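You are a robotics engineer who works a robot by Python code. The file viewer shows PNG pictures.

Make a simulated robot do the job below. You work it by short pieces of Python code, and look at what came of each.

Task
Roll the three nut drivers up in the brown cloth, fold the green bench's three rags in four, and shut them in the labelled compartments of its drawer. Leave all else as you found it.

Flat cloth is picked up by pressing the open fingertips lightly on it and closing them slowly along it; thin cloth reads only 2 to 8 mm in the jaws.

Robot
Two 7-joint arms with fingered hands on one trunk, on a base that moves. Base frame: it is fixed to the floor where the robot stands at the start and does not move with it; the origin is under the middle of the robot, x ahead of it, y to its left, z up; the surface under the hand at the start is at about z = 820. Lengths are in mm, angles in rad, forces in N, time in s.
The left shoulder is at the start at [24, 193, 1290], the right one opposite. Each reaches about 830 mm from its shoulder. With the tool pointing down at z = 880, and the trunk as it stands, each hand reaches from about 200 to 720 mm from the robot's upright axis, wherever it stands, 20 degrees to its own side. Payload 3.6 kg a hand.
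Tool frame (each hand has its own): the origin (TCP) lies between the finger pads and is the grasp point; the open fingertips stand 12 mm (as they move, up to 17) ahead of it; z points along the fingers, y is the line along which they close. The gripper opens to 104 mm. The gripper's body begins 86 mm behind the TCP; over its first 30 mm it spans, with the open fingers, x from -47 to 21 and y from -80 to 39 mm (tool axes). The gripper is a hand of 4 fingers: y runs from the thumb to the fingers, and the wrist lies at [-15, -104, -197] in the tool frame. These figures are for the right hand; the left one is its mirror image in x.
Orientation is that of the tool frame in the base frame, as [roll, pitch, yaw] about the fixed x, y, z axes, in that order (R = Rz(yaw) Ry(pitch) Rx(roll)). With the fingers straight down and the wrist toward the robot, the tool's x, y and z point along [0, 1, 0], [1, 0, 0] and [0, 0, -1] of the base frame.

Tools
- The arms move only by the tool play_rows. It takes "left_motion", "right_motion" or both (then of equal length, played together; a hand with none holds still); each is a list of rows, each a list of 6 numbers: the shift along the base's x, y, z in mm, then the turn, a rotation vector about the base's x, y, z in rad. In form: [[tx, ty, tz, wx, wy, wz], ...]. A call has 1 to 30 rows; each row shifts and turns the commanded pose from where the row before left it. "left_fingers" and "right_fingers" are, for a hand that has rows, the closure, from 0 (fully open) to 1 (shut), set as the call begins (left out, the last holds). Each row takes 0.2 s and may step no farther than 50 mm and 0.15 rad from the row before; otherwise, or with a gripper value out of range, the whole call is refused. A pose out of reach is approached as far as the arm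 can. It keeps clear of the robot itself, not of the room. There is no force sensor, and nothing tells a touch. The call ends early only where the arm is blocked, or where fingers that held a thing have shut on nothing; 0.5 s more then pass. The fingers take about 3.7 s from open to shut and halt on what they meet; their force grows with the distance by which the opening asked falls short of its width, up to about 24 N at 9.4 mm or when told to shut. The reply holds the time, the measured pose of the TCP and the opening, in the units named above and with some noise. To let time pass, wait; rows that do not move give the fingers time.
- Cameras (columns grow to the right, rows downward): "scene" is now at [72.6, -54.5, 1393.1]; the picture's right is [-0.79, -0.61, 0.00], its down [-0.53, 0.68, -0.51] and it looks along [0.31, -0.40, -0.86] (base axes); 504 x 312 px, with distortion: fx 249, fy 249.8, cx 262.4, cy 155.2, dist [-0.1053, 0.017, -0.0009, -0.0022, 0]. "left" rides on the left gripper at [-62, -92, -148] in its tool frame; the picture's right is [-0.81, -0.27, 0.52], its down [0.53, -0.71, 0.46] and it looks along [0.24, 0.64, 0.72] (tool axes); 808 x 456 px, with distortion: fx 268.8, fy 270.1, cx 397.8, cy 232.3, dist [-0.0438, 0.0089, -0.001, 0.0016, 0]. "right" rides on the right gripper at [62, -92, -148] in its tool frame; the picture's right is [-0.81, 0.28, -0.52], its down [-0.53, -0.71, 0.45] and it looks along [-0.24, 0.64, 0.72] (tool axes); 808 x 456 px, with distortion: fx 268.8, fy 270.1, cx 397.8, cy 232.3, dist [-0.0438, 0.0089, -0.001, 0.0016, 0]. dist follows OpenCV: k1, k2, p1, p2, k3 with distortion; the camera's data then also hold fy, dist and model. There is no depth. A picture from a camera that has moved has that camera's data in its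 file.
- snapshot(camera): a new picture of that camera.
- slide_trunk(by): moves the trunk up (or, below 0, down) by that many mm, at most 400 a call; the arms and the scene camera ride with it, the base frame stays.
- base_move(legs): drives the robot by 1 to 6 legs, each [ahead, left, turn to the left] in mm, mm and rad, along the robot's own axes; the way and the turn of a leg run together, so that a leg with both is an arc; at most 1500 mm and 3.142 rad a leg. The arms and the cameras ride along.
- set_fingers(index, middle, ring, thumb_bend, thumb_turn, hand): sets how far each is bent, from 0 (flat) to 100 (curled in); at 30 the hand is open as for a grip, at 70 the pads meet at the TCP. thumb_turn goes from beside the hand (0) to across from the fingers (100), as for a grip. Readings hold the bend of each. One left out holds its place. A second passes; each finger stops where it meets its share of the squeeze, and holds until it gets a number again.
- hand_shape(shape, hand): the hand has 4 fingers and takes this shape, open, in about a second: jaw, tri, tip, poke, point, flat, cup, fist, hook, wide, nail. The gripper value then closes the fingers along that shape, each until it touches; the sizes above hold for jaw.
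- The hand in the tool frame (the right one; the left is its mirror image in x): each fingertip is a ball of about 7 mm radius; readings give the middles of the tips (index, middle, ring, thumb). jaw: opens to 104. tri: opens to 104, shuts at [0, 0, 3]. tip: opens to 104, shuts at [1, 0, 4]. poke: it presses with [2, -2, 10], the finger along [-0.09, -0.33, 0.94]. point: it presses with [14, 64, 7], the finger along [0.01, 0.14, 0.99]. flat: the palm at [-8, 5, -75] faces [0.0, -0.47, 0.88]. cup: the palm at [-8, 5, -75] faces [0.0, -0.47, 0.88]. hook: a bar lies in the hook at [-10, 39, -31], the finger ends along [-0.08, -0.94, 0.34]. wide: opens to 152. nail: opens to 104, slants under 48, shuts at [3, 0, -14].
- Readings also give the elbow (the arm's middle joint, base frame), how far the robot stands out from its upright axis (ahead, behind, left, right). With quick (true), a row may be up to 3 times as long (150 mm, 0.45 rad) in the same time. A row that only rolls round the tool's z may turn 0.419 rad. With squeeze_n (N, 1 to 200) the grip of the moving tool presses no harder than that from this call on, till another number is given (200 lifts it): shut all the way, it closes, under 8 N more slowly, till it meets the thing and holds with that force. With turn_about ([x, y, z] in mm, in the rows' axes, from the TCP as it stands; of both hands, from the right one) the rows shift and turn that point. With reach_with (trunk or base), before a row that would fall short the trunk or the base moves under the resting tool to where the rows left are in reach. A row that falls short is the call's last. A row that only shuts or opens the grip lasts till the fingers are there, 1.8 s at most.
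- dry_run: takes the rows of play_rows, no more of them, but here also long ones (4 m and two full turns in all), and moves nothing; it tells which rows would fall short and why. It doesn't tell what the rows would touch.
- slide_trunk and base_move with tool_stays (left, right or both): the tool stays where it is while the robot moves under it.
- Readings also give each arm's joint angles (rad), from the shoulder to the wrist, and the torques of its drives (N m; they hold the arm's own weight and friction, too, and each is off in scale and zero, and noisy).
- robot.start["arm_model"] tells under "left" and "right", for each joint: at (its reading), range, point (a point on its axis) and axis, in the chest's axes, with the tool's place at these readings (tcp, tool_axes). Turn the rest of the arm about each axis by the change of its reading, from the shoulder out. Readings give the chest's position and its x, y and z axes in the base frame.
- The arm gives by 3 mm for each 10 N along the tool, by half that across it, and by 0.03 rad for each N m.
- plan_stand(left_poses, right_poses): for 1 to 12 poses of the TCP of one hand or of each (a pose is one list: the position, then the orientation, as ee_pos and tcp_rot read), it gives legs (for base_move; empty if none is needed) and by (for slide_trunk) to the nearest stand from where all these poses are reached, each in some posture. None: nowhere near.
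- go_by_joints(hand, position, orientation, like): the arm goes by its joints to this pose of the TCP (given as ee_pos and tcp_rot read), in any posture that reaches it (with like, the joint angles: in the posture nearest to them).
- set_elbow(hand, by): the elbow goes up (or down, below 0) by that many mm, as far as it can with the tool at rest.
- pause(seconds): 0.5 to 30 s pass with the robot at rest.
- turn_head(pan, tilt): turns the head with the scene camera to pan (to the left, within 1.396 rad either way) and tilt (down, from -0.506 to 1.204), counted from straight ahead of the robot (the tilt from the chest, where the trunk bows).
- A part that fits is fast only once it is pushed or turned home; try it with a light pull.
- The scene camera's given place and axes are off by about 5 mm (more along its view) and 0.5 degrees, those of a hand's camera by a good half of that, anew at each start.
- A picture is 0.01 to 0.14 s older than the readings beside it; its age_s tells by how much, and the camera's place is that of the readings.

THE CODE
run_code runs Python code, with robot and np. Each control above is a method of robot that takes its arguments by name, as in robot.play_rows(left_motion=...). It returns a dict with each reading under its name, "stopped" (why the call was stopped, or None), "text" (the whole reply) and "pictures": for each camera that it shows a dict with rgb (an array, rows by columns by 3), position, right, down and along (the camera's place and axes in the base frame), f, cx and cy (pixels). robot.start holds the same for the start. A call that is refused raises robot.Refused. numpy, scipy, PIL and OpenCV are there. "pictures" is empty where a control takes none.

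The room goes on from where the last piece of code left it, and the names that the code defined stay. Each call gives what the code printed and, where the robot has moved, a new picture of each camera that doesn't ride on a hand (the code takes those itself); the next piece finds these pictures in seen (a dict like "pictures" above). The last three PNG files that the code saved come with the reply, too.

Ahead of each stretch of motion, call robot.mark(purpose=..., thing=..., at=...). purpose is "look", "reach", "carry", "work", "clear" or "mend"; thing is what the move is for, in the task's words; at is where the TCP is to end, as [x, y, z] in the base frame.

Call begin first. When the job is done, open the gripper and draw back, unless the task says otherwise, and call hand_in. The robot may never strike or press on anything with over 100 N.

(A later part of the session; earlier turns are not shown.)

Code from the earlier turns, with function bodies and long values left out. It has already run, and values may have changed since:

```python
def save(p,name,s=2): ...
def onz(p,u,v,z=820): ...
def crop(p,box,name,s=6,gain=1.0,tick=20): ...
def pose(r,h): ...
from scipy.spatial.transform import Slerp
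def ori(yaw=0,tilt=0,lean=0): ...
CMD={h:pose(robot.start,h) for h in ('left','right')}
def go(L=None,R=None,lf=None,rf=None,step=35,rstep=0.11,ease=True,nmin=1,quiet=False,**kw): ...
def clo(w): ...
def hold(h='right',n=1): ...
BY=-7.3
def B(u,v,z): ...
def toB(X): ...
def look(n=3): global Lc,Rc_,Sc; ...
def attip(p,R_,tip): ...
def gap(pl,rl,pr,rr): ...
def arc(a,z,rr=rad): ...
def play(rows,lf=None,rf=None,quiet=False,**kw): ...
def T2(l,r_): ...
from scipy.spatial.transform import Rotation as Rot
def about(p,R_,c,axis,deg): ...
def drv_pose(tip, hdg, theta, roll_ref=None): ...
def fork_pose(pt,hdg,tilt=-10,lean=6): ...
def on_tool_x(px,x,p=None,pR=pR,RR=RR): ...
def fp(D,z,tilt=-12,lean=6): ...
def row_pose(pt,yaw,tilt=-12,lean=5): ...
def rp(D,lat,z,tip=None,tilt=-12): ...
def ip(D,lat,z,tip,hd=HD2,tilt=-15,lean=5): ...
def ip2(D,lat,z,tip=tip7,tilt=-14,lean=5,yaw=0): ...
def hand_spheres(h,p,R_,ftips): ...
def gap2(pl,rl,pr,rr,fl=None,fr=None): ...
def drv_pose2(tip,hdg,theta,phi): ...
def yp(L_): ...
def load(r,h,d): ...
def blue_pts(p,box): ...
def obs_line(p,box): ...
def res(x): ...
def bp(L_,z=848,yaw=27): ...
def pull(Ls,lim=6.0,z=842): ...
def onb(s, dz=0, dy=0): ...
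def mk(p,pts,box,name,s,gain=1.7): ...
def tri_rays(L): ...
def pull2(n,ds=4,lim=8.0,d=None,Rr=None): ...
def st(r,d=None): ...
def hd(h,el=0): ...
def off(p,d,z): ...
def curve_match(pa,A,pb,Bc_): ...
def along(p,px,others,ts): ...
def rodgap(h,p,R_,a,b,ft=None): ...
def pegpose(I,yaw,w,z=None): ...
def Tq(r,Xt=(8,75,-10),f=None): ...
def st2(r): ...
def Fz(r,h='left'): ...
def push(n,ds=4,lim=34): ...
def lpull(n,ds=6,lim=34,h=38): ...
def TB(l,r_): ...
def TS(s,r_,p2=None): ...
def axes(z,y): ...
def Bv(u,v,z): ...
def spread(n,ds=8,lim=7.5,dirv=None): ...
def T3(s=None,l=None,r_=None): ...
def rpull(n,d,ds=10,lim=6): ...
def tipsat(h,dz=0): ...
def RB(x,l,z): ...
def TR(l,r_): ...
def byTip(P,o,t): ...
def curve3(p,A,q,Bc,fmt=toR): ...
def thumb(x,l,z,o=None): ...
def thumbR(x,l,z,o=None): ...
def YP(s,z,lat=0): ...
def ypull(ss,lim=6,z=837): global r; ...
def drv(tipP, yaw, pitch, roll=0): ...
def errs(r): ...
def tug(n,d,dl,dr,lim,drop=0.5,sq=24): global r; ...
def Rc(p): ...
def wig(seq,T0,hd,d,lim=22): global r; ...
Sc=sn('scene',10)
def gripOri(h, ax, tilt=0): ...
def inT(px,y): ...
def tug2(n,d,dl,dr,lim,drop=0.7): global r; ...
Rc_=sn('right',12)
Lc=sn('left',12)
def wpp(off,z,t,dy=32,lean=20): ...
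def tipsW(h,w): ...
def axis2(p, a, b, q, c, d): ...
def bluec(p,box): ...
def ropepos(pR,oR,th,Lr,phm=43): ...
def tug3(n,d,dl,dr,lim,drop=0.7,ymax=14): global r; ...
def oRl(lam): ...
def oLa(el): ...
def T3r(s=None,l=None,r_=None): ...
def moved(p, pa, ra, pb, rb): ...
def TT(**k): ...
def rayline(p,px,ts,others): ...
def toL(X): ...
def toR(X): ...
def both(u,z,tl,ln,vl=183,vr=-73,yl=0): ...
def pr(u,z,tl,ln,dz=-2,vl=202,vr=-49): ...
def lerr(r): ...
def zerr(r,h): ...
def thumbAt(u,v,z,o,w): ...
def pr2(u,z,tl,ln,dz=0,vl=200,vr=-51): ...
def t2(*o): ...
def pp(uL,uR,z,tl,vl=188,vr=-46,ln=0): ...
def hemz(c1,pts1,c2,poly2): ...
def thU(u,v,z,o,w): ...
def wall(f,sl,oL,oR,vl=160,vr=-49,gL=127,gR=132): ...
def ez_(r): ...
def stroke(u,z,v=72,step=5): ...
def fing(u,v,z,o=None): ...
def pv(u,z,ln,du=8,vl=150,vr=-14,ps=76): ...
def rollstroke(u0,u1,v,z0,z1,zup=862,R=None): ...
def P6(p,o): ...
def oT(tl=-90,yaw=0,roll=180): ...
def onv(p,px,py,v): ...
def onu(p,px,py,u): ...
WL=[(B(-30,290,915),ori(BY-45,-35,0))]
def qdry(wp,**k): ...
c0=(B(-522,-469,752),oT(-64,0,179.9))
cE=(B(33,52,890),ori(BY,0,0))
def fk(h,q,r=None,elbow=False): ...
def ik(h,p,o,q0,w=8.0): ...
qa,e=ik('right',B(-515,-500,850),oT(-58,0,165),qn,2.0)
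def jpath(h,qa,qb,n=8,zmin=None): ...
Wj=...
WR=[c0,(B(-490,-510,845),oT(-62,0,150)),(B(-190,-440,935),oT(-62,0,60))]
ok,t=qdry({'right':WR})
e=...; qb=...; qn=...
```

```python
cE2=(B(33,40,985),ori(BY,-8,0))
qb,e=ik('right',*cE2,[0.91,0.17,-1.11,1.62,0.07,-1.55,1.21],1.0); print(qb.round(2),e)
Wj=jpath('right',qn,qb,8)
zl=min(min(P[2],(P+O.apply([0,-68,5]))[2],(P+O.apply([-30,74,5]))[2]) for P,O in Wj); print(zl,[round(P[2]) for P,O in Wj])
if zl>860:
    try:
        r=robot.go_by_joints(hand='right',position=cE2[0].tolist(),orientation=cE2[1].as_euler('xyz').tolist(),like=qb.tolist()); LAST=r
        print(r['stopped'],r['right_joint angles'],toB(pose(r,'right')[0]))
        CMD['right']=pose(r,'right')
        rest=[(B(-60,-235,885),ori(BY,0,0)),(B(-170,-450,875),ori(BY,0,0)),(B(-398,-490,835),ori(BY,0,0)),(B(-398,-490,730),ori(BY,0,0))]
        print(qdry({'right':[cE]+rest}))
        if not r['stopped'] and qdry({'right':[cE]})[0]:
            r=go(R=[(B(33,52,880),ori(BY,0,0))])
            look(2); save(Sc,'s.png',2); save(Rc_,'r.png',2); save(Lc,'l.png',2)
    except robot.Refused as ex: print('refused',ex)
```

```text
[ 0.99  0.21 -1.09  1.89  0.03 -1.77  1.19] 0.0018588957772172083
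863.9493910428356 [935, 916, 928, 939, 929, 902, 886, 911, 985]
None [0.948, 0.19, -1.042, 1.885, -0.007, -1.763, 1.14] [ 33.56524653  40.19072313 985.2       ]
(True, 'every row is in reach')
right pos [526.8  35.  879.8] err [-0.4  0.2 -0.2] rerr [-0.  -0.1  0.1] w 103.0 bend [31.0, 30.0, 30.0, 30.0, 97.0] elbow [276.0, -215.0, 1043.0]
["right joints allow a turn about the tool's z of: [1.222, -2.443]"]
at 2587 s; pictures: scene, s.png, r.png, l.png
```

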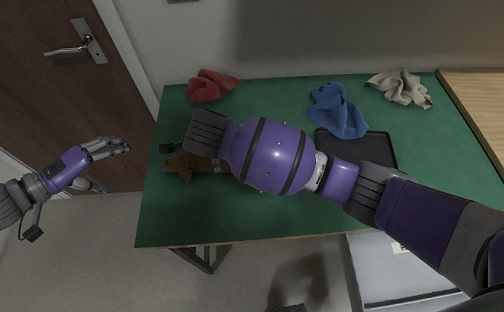

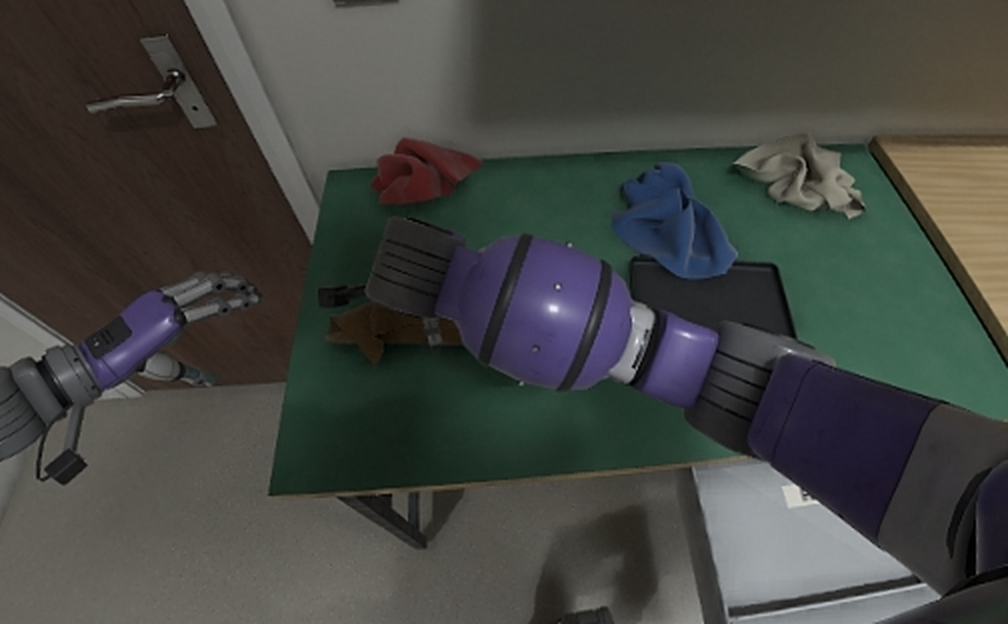

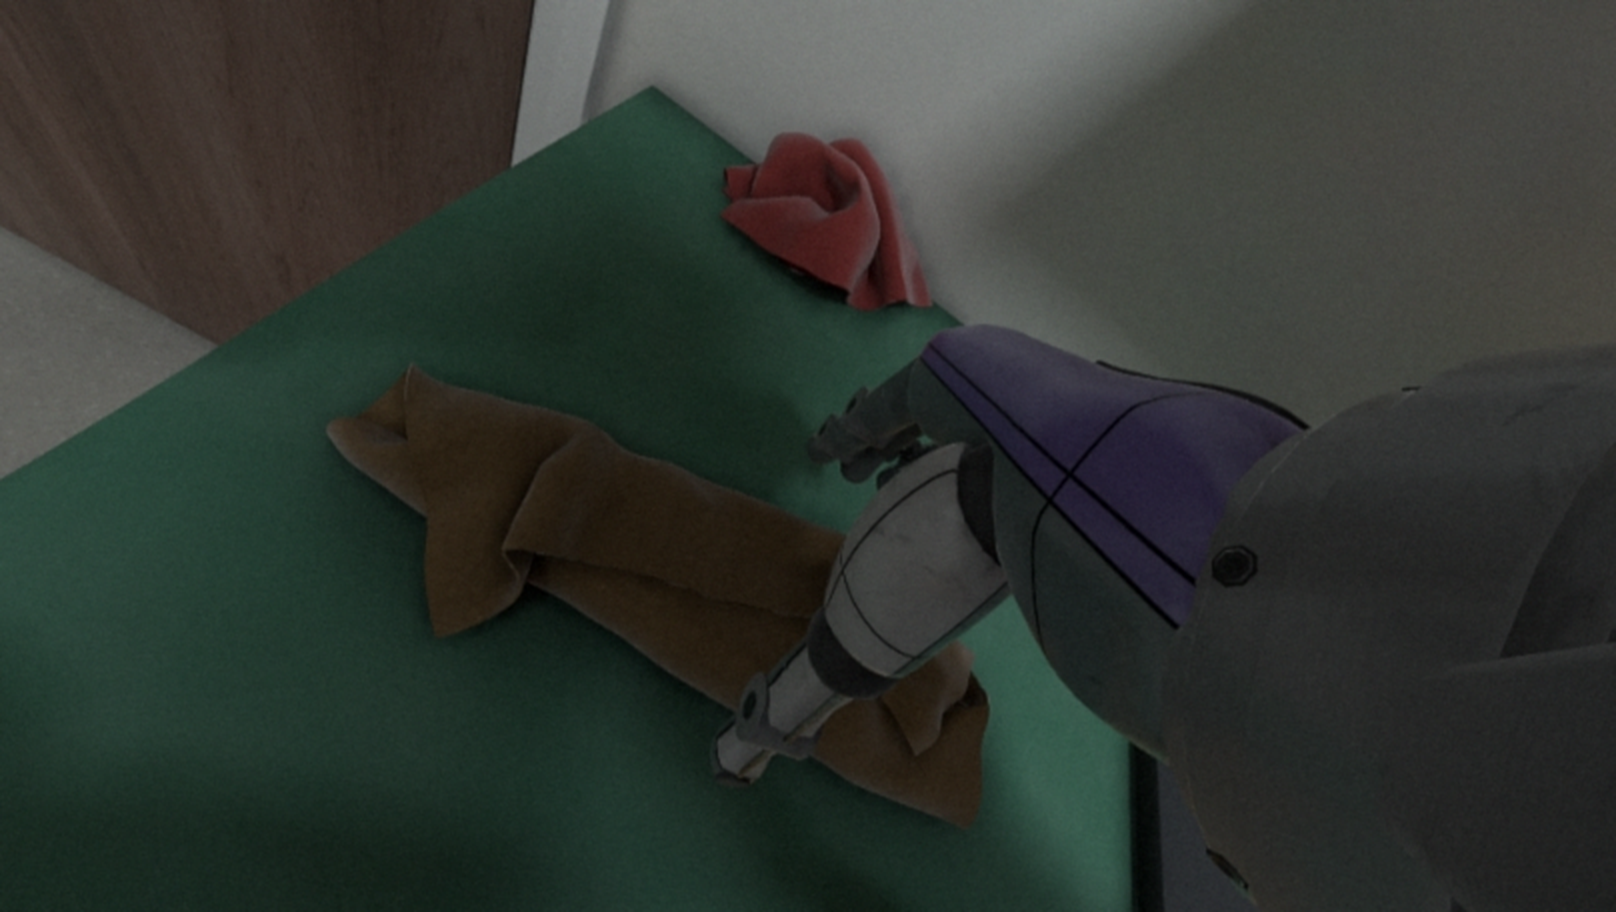

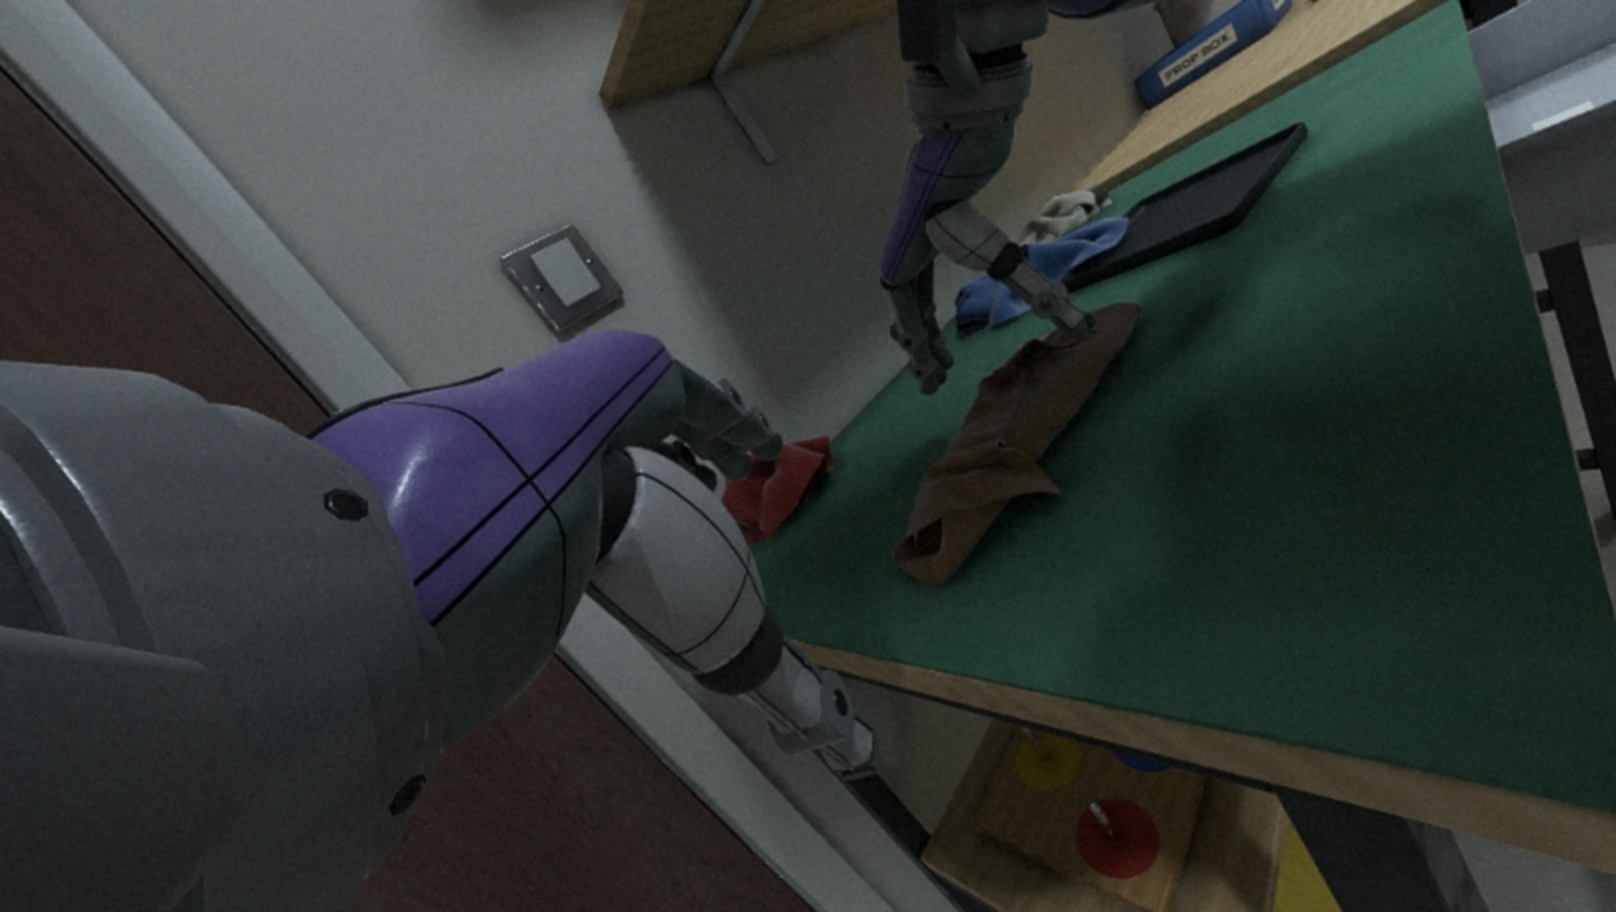

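```python
o0=ori(BY,0,0)
r=go(R=[(B(35,52,833.5),o0)],step=14)
look(1); crop(Lc,(400,100,620,320),'l0.png',5,1.8)
r=play(hold('right',1),rf=clo(70),squeeze_n=7)
r=play(hold('right',1),rf=clo(30),squeeze_n=7)
r=play(hold('right',3))
print(r['right_fingertips'])
look(2); crop(Lc,(400,100,620,320),'l.png',5,1.8); crop(Rc_,(140,140,540,440),'r.png',3,1.8)
```

```text
right pos [528.8  35.  833. ] err [-0.4  0.5 -0.5] rerr [-0.  -0.1  0.1] w 103.0 bend [31.0, 30.0, 30.0, 30.0, 97.0] elbow [265.0, -209.0, 1034.0]
["right joints allow a turn about the tool's z of: [1.222, -2.269]"]
right pos [528.6  35.  833.3] err [-0.6  0.5 -0.2] rerr [ 0.1 -0.1  0.1] w 59.6 bend [47.0, 47.0, 49.0, 47.0, 99.0] elbow [265.0, -210.0, 1034.0]
["right joints allow a turn about the tool's z of: [1.222, -2.269]"]
right pos [528.8  35.1 833.9] err [-0.4  0.6  0.4] rerr [ 0.1 -0.1  0.1] w 48.2 bend [52.0, 52.0, 53.0, 51.0, 100.0] elbow [265.0, -210.0, 1034.0]
["right joints allow a turn about the tool's z of: [1.222, -2.269]"]
right pos [529.3  34.7 833.6] err [0.1 0.2 0.1] rerr [ 0.1 -0.2  0.1] w 28.0 bend [61.0, 61.0, 63.0, 59.0, 100.0] elbow [265.0, -210.0, 1034.0]
["right joints allow a turn about the tool's z of: [1.222, -2.269]"]
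[[6.9, 20.0, 2.6], [-11.0, 18.7, 3.0], [-28.6, 16.0, -0.2], [1.2, -17.1, 1.3]]
at 2597 s; pictures: scene, l0.png, l.png, r.png
```

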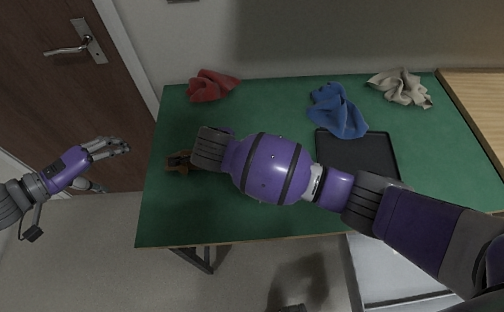

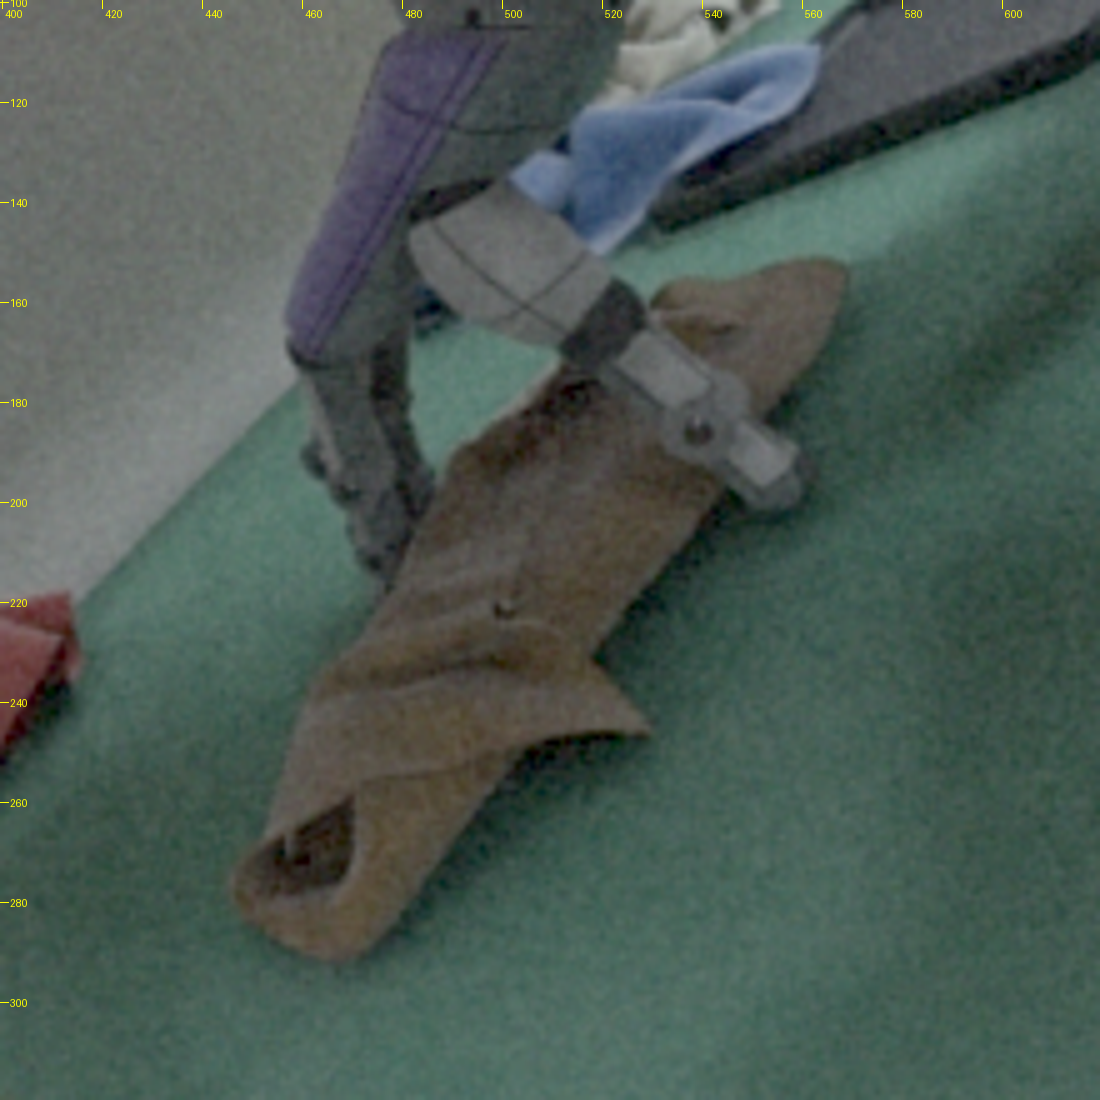

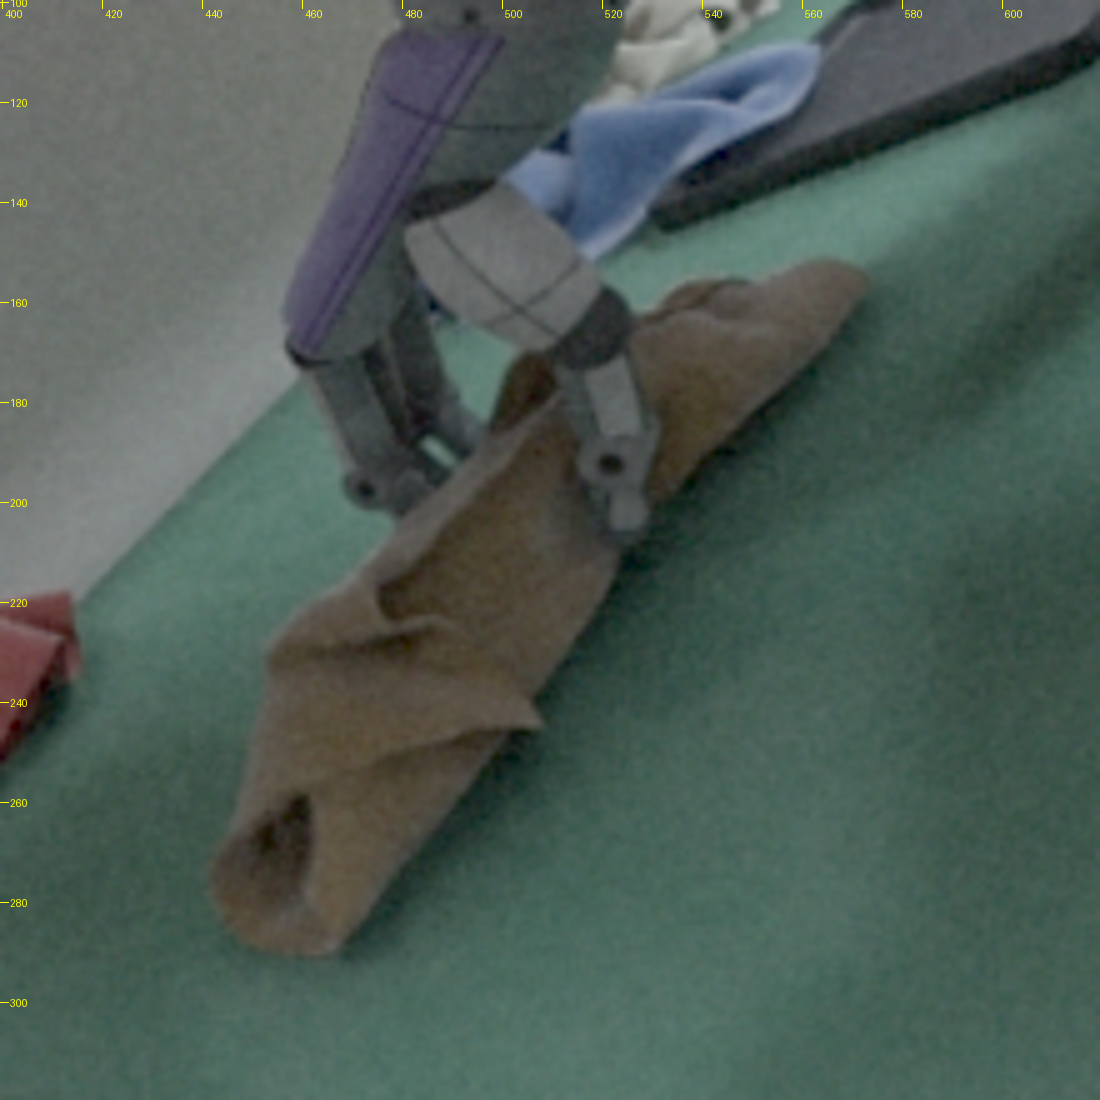

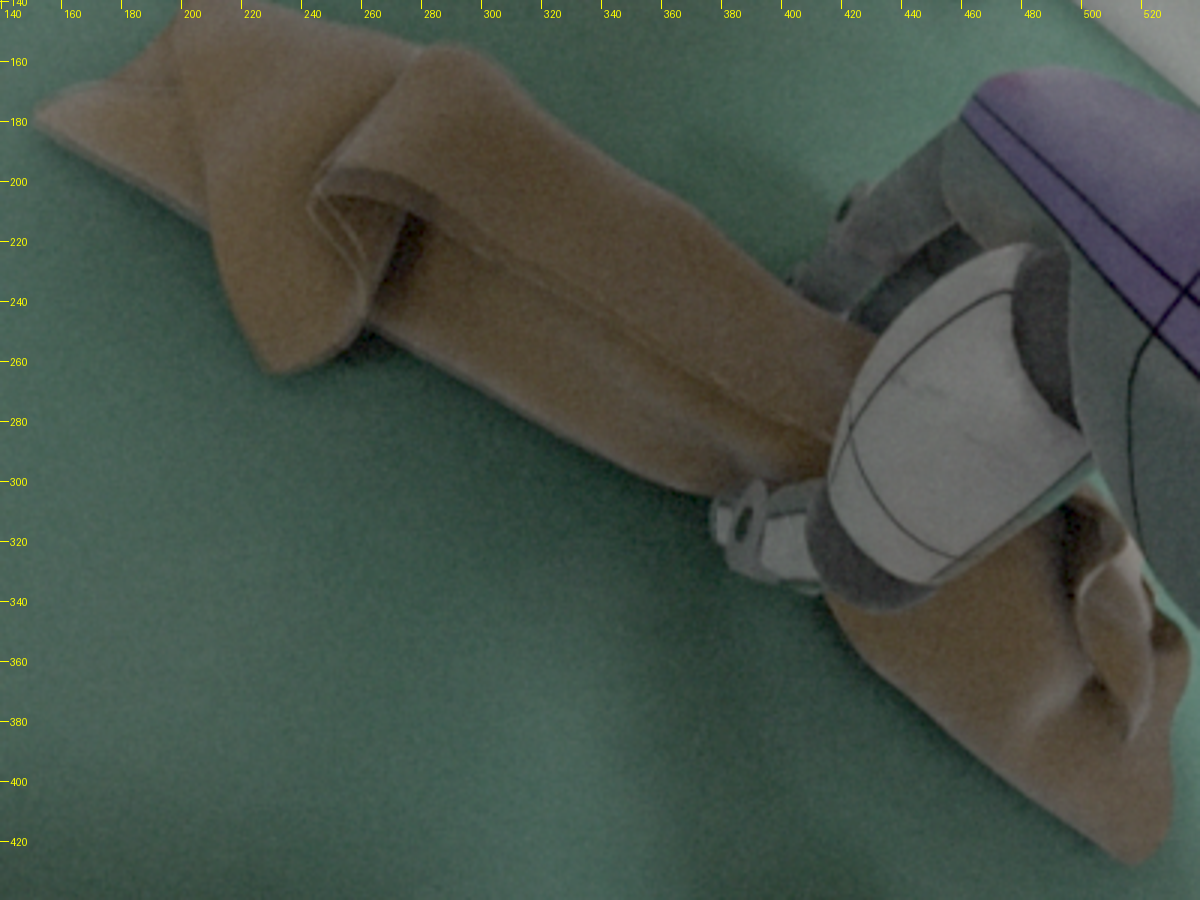

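```python
r=play(hold('right',1),rf=clo(12),squeeze_n=7)
r=play(hold('right',2))
print(r['right_fingertips'])
robot.mark(purpose='carry',thing='tool roll',at=B(-398,-490,735).tolist())
r=go(R=[(B(35,52,858),o0)],step=7)
r=play(hold('right',2))
print(r['right_fingertips'])
look(2); crop(Lc,(400,100,620,320),'l.png',5,1.8); crop(Rc_,(140,120,560,456),'r.png',3,1.8)
```

```text
right pos [529.   34.6 833.4] err [-0.2  0.1 -0.1] rerr [-0.  -0.2  0.1] w 24.1 bend [62.0, 63.0, 64.0, 60.0, 100.0] elbow [265.0, -210.0, 1034.0]
["right joints allow a turn about the tool's z of: [1.222, -2.269]"]
right pos [529.1  34.7 833.5] err [-0.1  0.2  0. ] rerr [-0.  -0.2  0.1] w 21.8 bend [62.0, 63.0, 65.0, 61.0, 100.0] elbow [265.0, -210.0, 1034.0]
["right joints allow a turn about the tool's z of: [1.222, -2.269]"]
[[6.6, 18.0, 4.3], [-10.8, 15.2, 4.3], [-28.2, 13.8, 1.1], [0.2, -18.7, 3.2]]
right pos [528.6  34.3 857.8] err [-0.6 -0.2 -0.2] rerr [-0.  -0.1 -0. ] w 19.0 bend [63.0, 65.0, 67.0, 62.0, 100.0] elbow [272.0, -214.0, 1039.0]
["right joints allow a turn about the tool's z of: [1.222, -2.443]"]
right pos [528.7  34.3 857.8] err [-0.5 -0.2 -0.2] rerr [-0.  -0.1  0.1] w 19.0 bend [63.0, 65.0, 67.0, 62.0, 100.0] elbow [272.0, -214.0, 1039.0]
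["right joints allow a turn about the tool's z of: [1.222, -2.443]"]
[[5.7, 15.9, 3.8], [-11.1, 14.1, 3.5], [-26.4, 10.8, 0.1], [1.3, -17.4, 2.2]]
at 2604 s; pictures: scene, l.png, r.png
```

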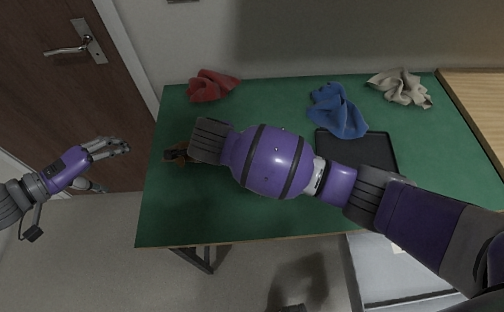

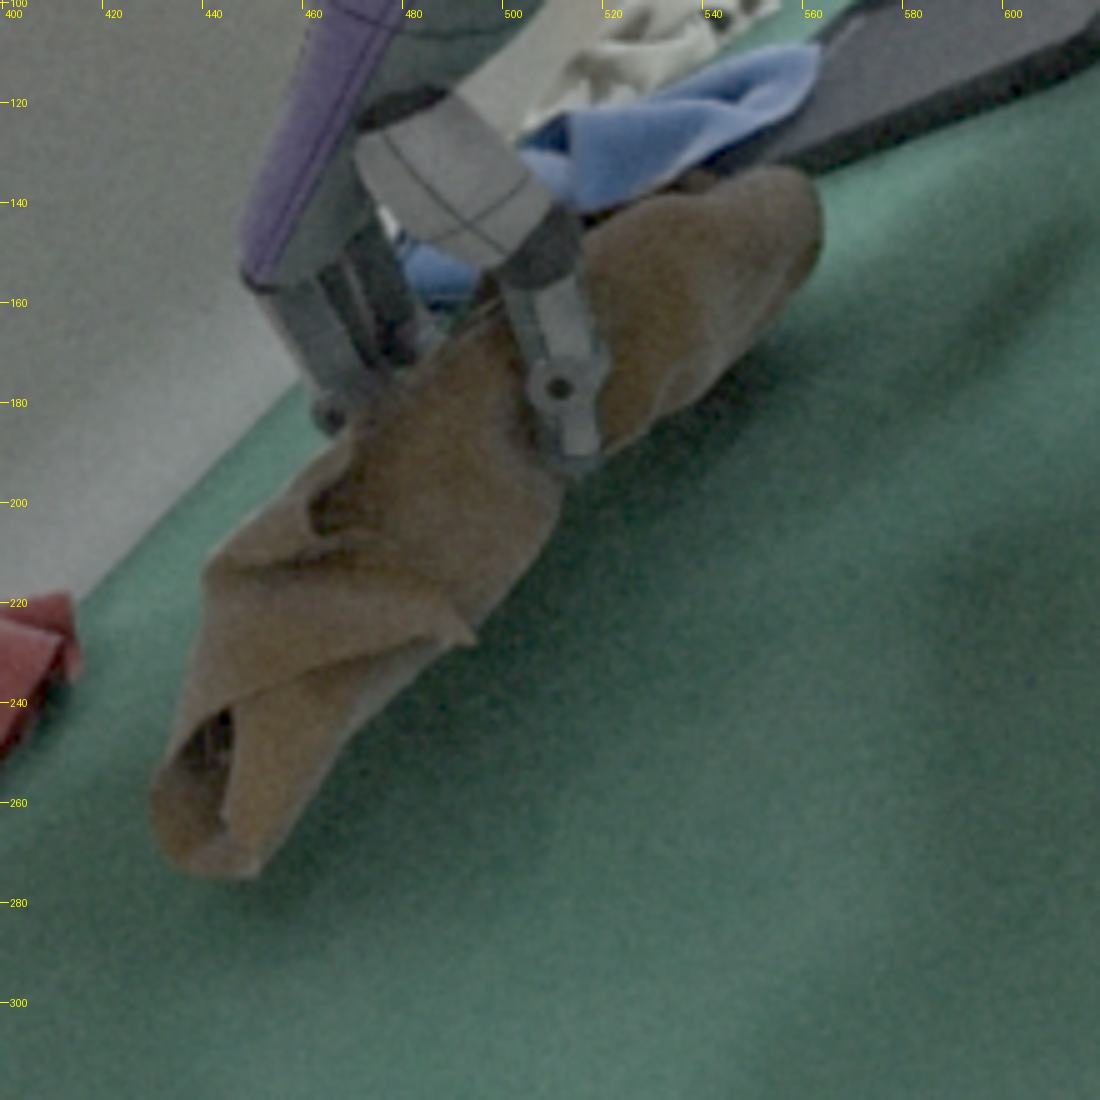

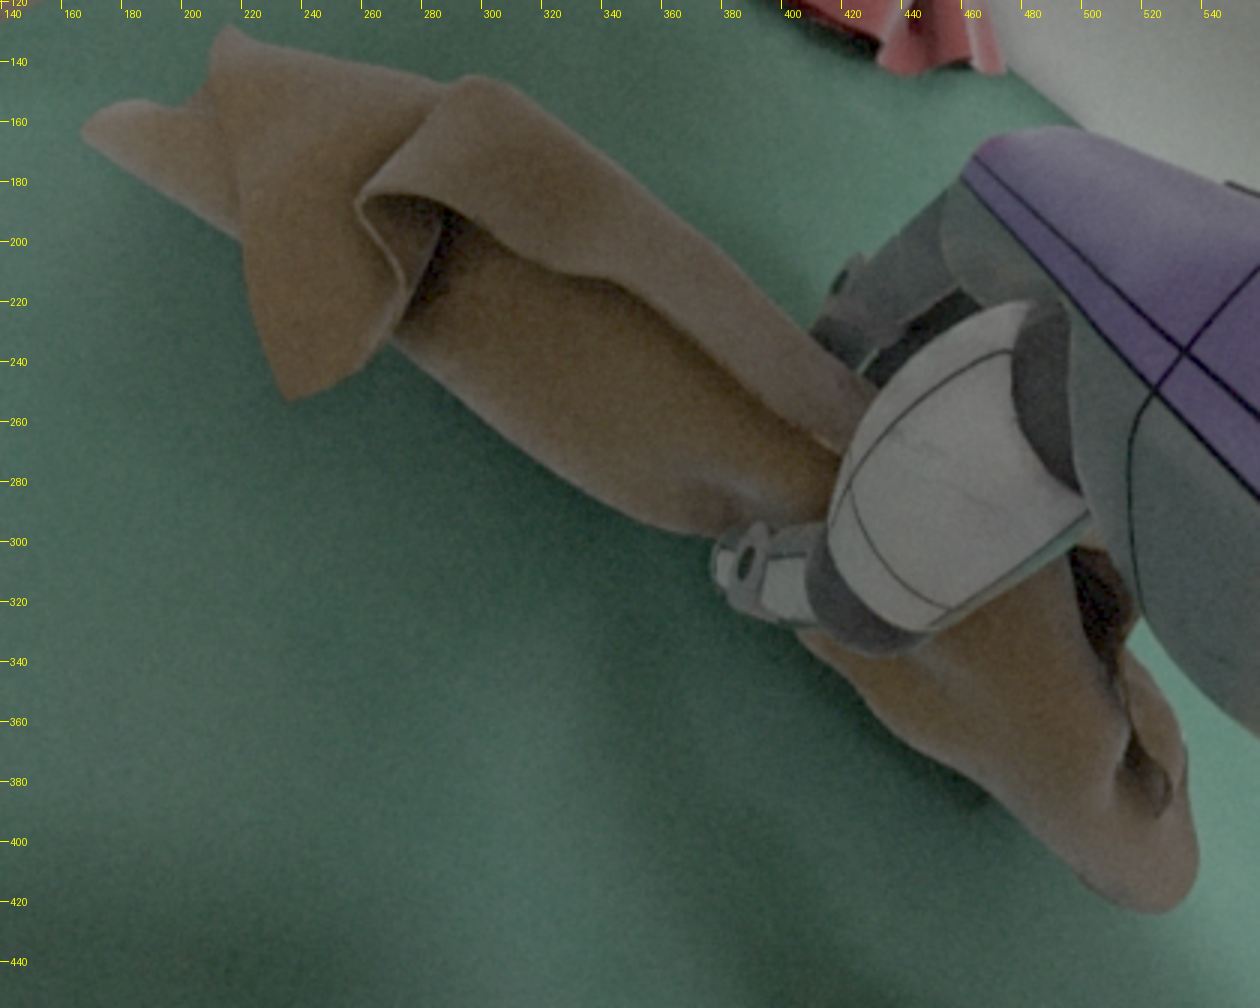

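```python
r=go(R=[(B(35,52,880),o0)],step=7)
r=play(hold('right',3))
print(r['right_fingertips'])
look(2); crop(Lc,(400,90,620,310),'l.png',5,1.8); crop(Rc_,(140,120,560,456),'r.png',3,1.8)
```

```text
right pos [528.7  34.3 879.2] err [-0.5 -0.2 -0.8] rerr [ 0.1 -0.1  0.1] w 19.0 bend [63.0, 65.0, 67.0, 62.0, 100.0] elbow [276.0, -215.0, 1043.0]
["right joints allow a turn about the tool's z of: [1.222, -2.443]"]
right pos [528.7  34.5 879.8] err [-0.5 -0.  -0.2] rerr [ 0.1 -0.1  0.1] w 19.0 bend [63.0, 65.0, 67.0, 62.0, 100.0] elbow [276.0, -215.0, 1043.0]
["right joints allow a turn about the tool's z of: [1.222, -2.443]"]
[[5.7, 15.9, 3.8], [-11.1, 14.1, 3.5], [-26.4, 10.8, 0.1], [1.3, -17.4, 2.2]]
at 2609 s; pictures: scene, l.png, r.png
```

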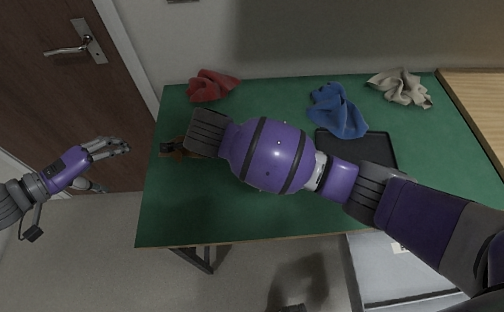

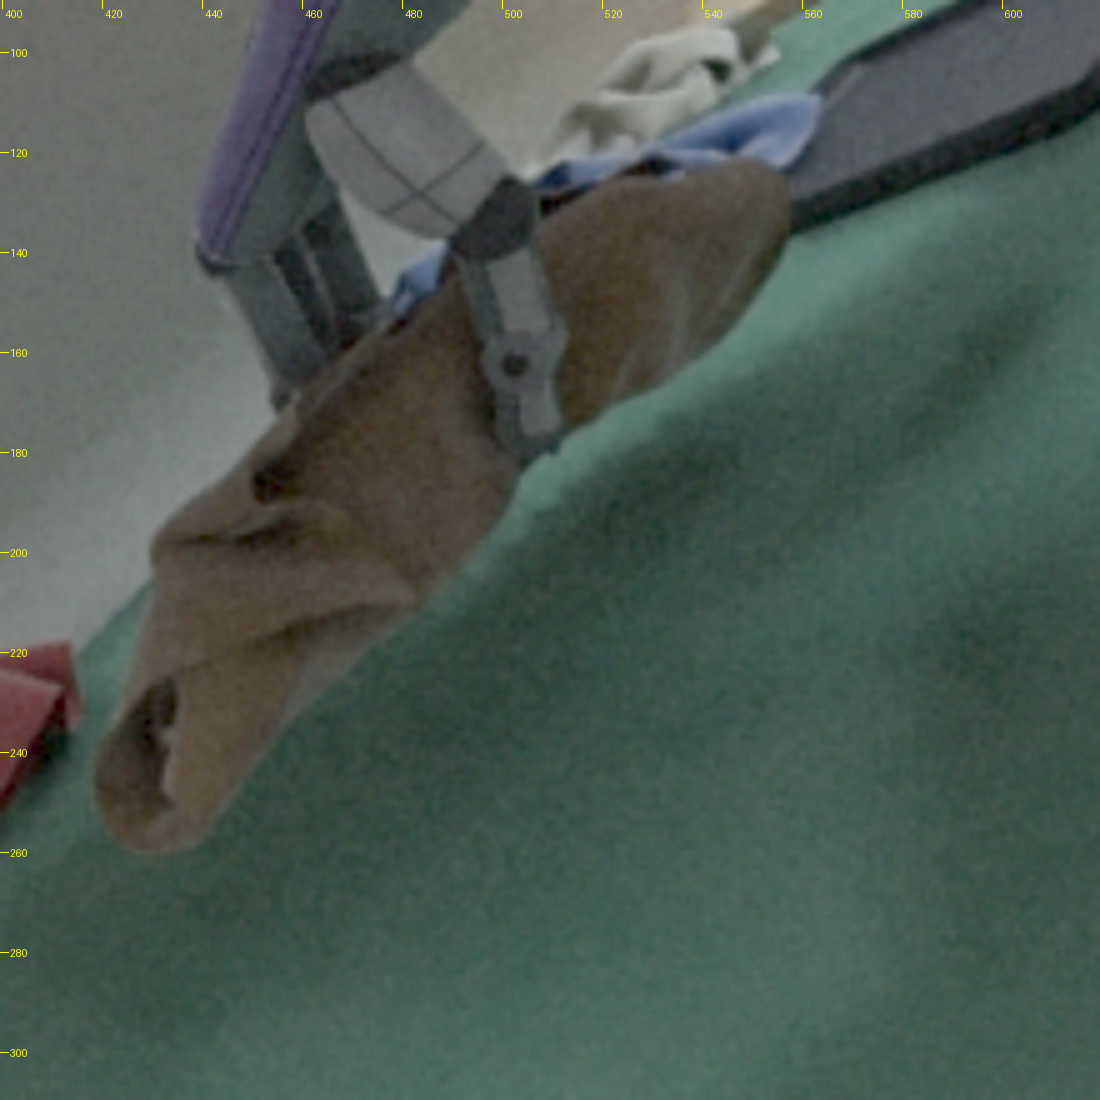

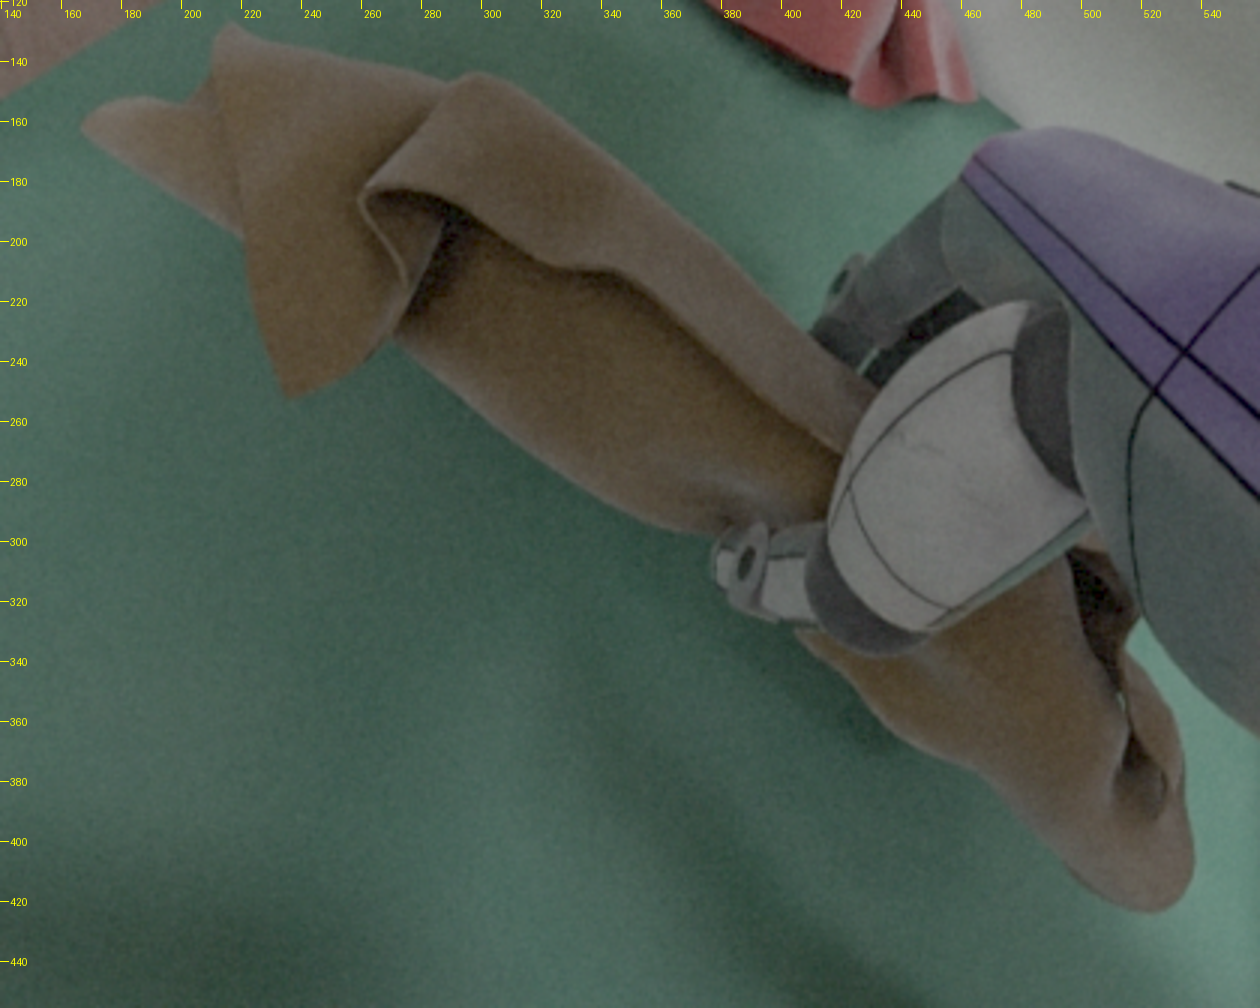

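```python
W=[(B(-20,-90,895),o0),(B(-70,-255,892),o0),(B(-175,-450,880),o0),(B(-398,-490,835),o0)]
ok,t=qdry({'right':W},step=24); print(ok,t)
if ok:
    r=go(R=W,step=24)
    print(r['right_fingertips'], r['right_joint angles'])
    look(2); save(Rc_,'r.png',2)
    print(qdry({'right':[(B(-398,-490,725),o0)]}))
```

```text
True every row is in reach
right pos [  29.9 -448.1  834.6] err [-1.  -0.  -0.4] rerr [0.  0.2 0.2] w 18.8 bend [64.0, 66.0, 68.0, 62.0, 100.0] elbow [69.0, -506.0, 1277.0]
["right joints allow a turn about the tool's z of: [0.349, -1.571]"]
[[6.0, 14.9, 4.2], [-11.1, 14.1, 3.5], [-26.4, 10.8, 0.1], [1.9, -15.8, 0.8]] [0.042, 1.621, -1.911, 1.913, -1.391, -1.21, 2.896]
(True, 'every row is in reach')
at 2622 s; pictures: scene, r.png
```

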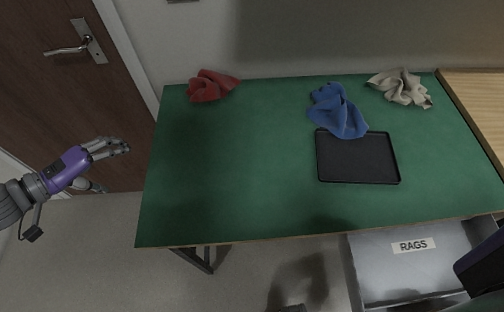

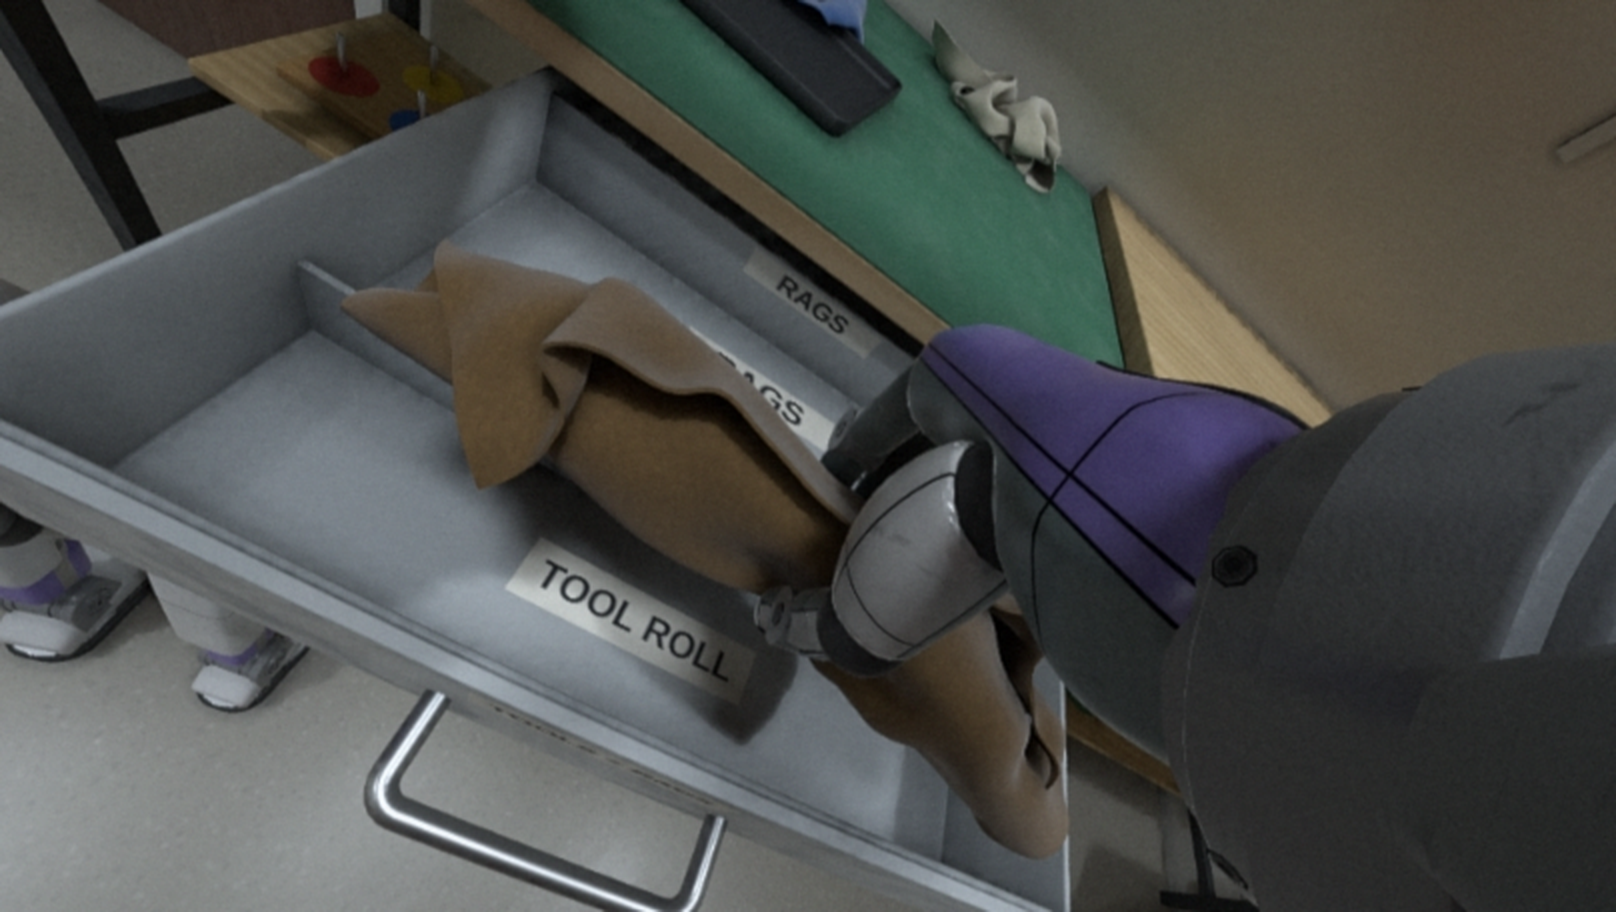

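```python
for nm,px,z in (('div-left floor',(155.5,165),706),('div floor 2',(222,202),706),('back-left floor',(268,90.5),706),('left floor front',(60,233),706),('right floor',(472,420),706),('div top left',(151,131.5),762),('front inner top a',(20,222),786),('front inner top b',(400,408),786),('front inner top c',(250,340),786),('left top',(100,109),786),('right top',(533,400),786)):
    print(nm,toB(onz(Rc_,*px,z)).round())
for z in (825,840,855):
    print(z,[toB(onz(Rc_,*px,z)).round()[:2] for px in ((172,152),(221,121),(241,243),(305,140),(330,270),(520,428),(533,400),(440,365))])
```

```text
div-left floor [-350. -258.  706.]
div floor 2 [-347. -327.  706.]
back-left floor [-160. -257.  706.]
left floor front [-442. -261.  706.]
right floor [-428. -686.  706.]
div top left [-355. -268.  762.]
front inner top a [-460. -293.  786.]
front inner top b [-461. -542.  786.]
front inner top c [-462. -427.  786.]
left top [-376. -254.  786.]
right top [-407. -688.  786.]
825 [array([-399., -330.]), array([-358., -330.]), array([-426., -393.]), array([-326., -378.]), array([-412., -446.]), array([-447., -622.]), array([-424., -637.]), array([-433., -542.])]
840 [array([-408., -339.]), array([-370., -339.]), array([-432., -397.]), array([-342., -383.]), array([-420., -444.]), array([-452., -603.]), array([-430., -617.]), array([-439., -531.])]
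855 [array([-417., -348.]), array([-383., -349.]), array([-439., -400.]), array([-358., -388.]), array([-428., -442.]), array([-456., -585.]), array([-437., -597.]), array([-445., -521.])]
at 2622 s; pictures: none, as the robot has not moved
```

```python
o10=ori(BY+10,0,0)
W=[(B(-402,-482,800),o10),(B(-402,-482,765),o10)]
ok,t=qdry({'right':W+[(B(-402,-482,722),o10)]},step=12); print(ok,t)
if ok:
    r=go(R=W,step=12)
    look(1); save(Rc_,'r0.png',2)
    e=pose(r,'right')[0]-CMD['right'][0]
    if np.linalg.norm(e)<2.2 and not r['stopped']:
        r=go(R=[(B(-402,-482,738),o10)],step=7)
        look(2); save(Rc_,'r.png',2)
```

```text
True every row is in reach
right pos [  27.5 -439.9  764.6] err [-0.4 -0.3 -0.4] rerr [-0.1  0.1 -0.1] w 18.8 bend [64.0, 66.0, 68.0, 62.0, 100.0] elbow [59.0, -497.0, 1216.0]
["right joints allow a turn about the tool's z of: [3.665, -1.396]"]
right pos [  27.5 -439.5  737.4] err [-0.4  0.1 -0.6] rerr [-0.   0.1 -0.1] w 18.8 bend [64.0, 66.0, 68.0, 62.0, 100.0] elbow [55.0, -490.0, 1192.0]
["right joints allow a turn about the tool's z of: [3.84, -1.571]"]
at 2630 s; pictures: scene, r0.png, r.png
```

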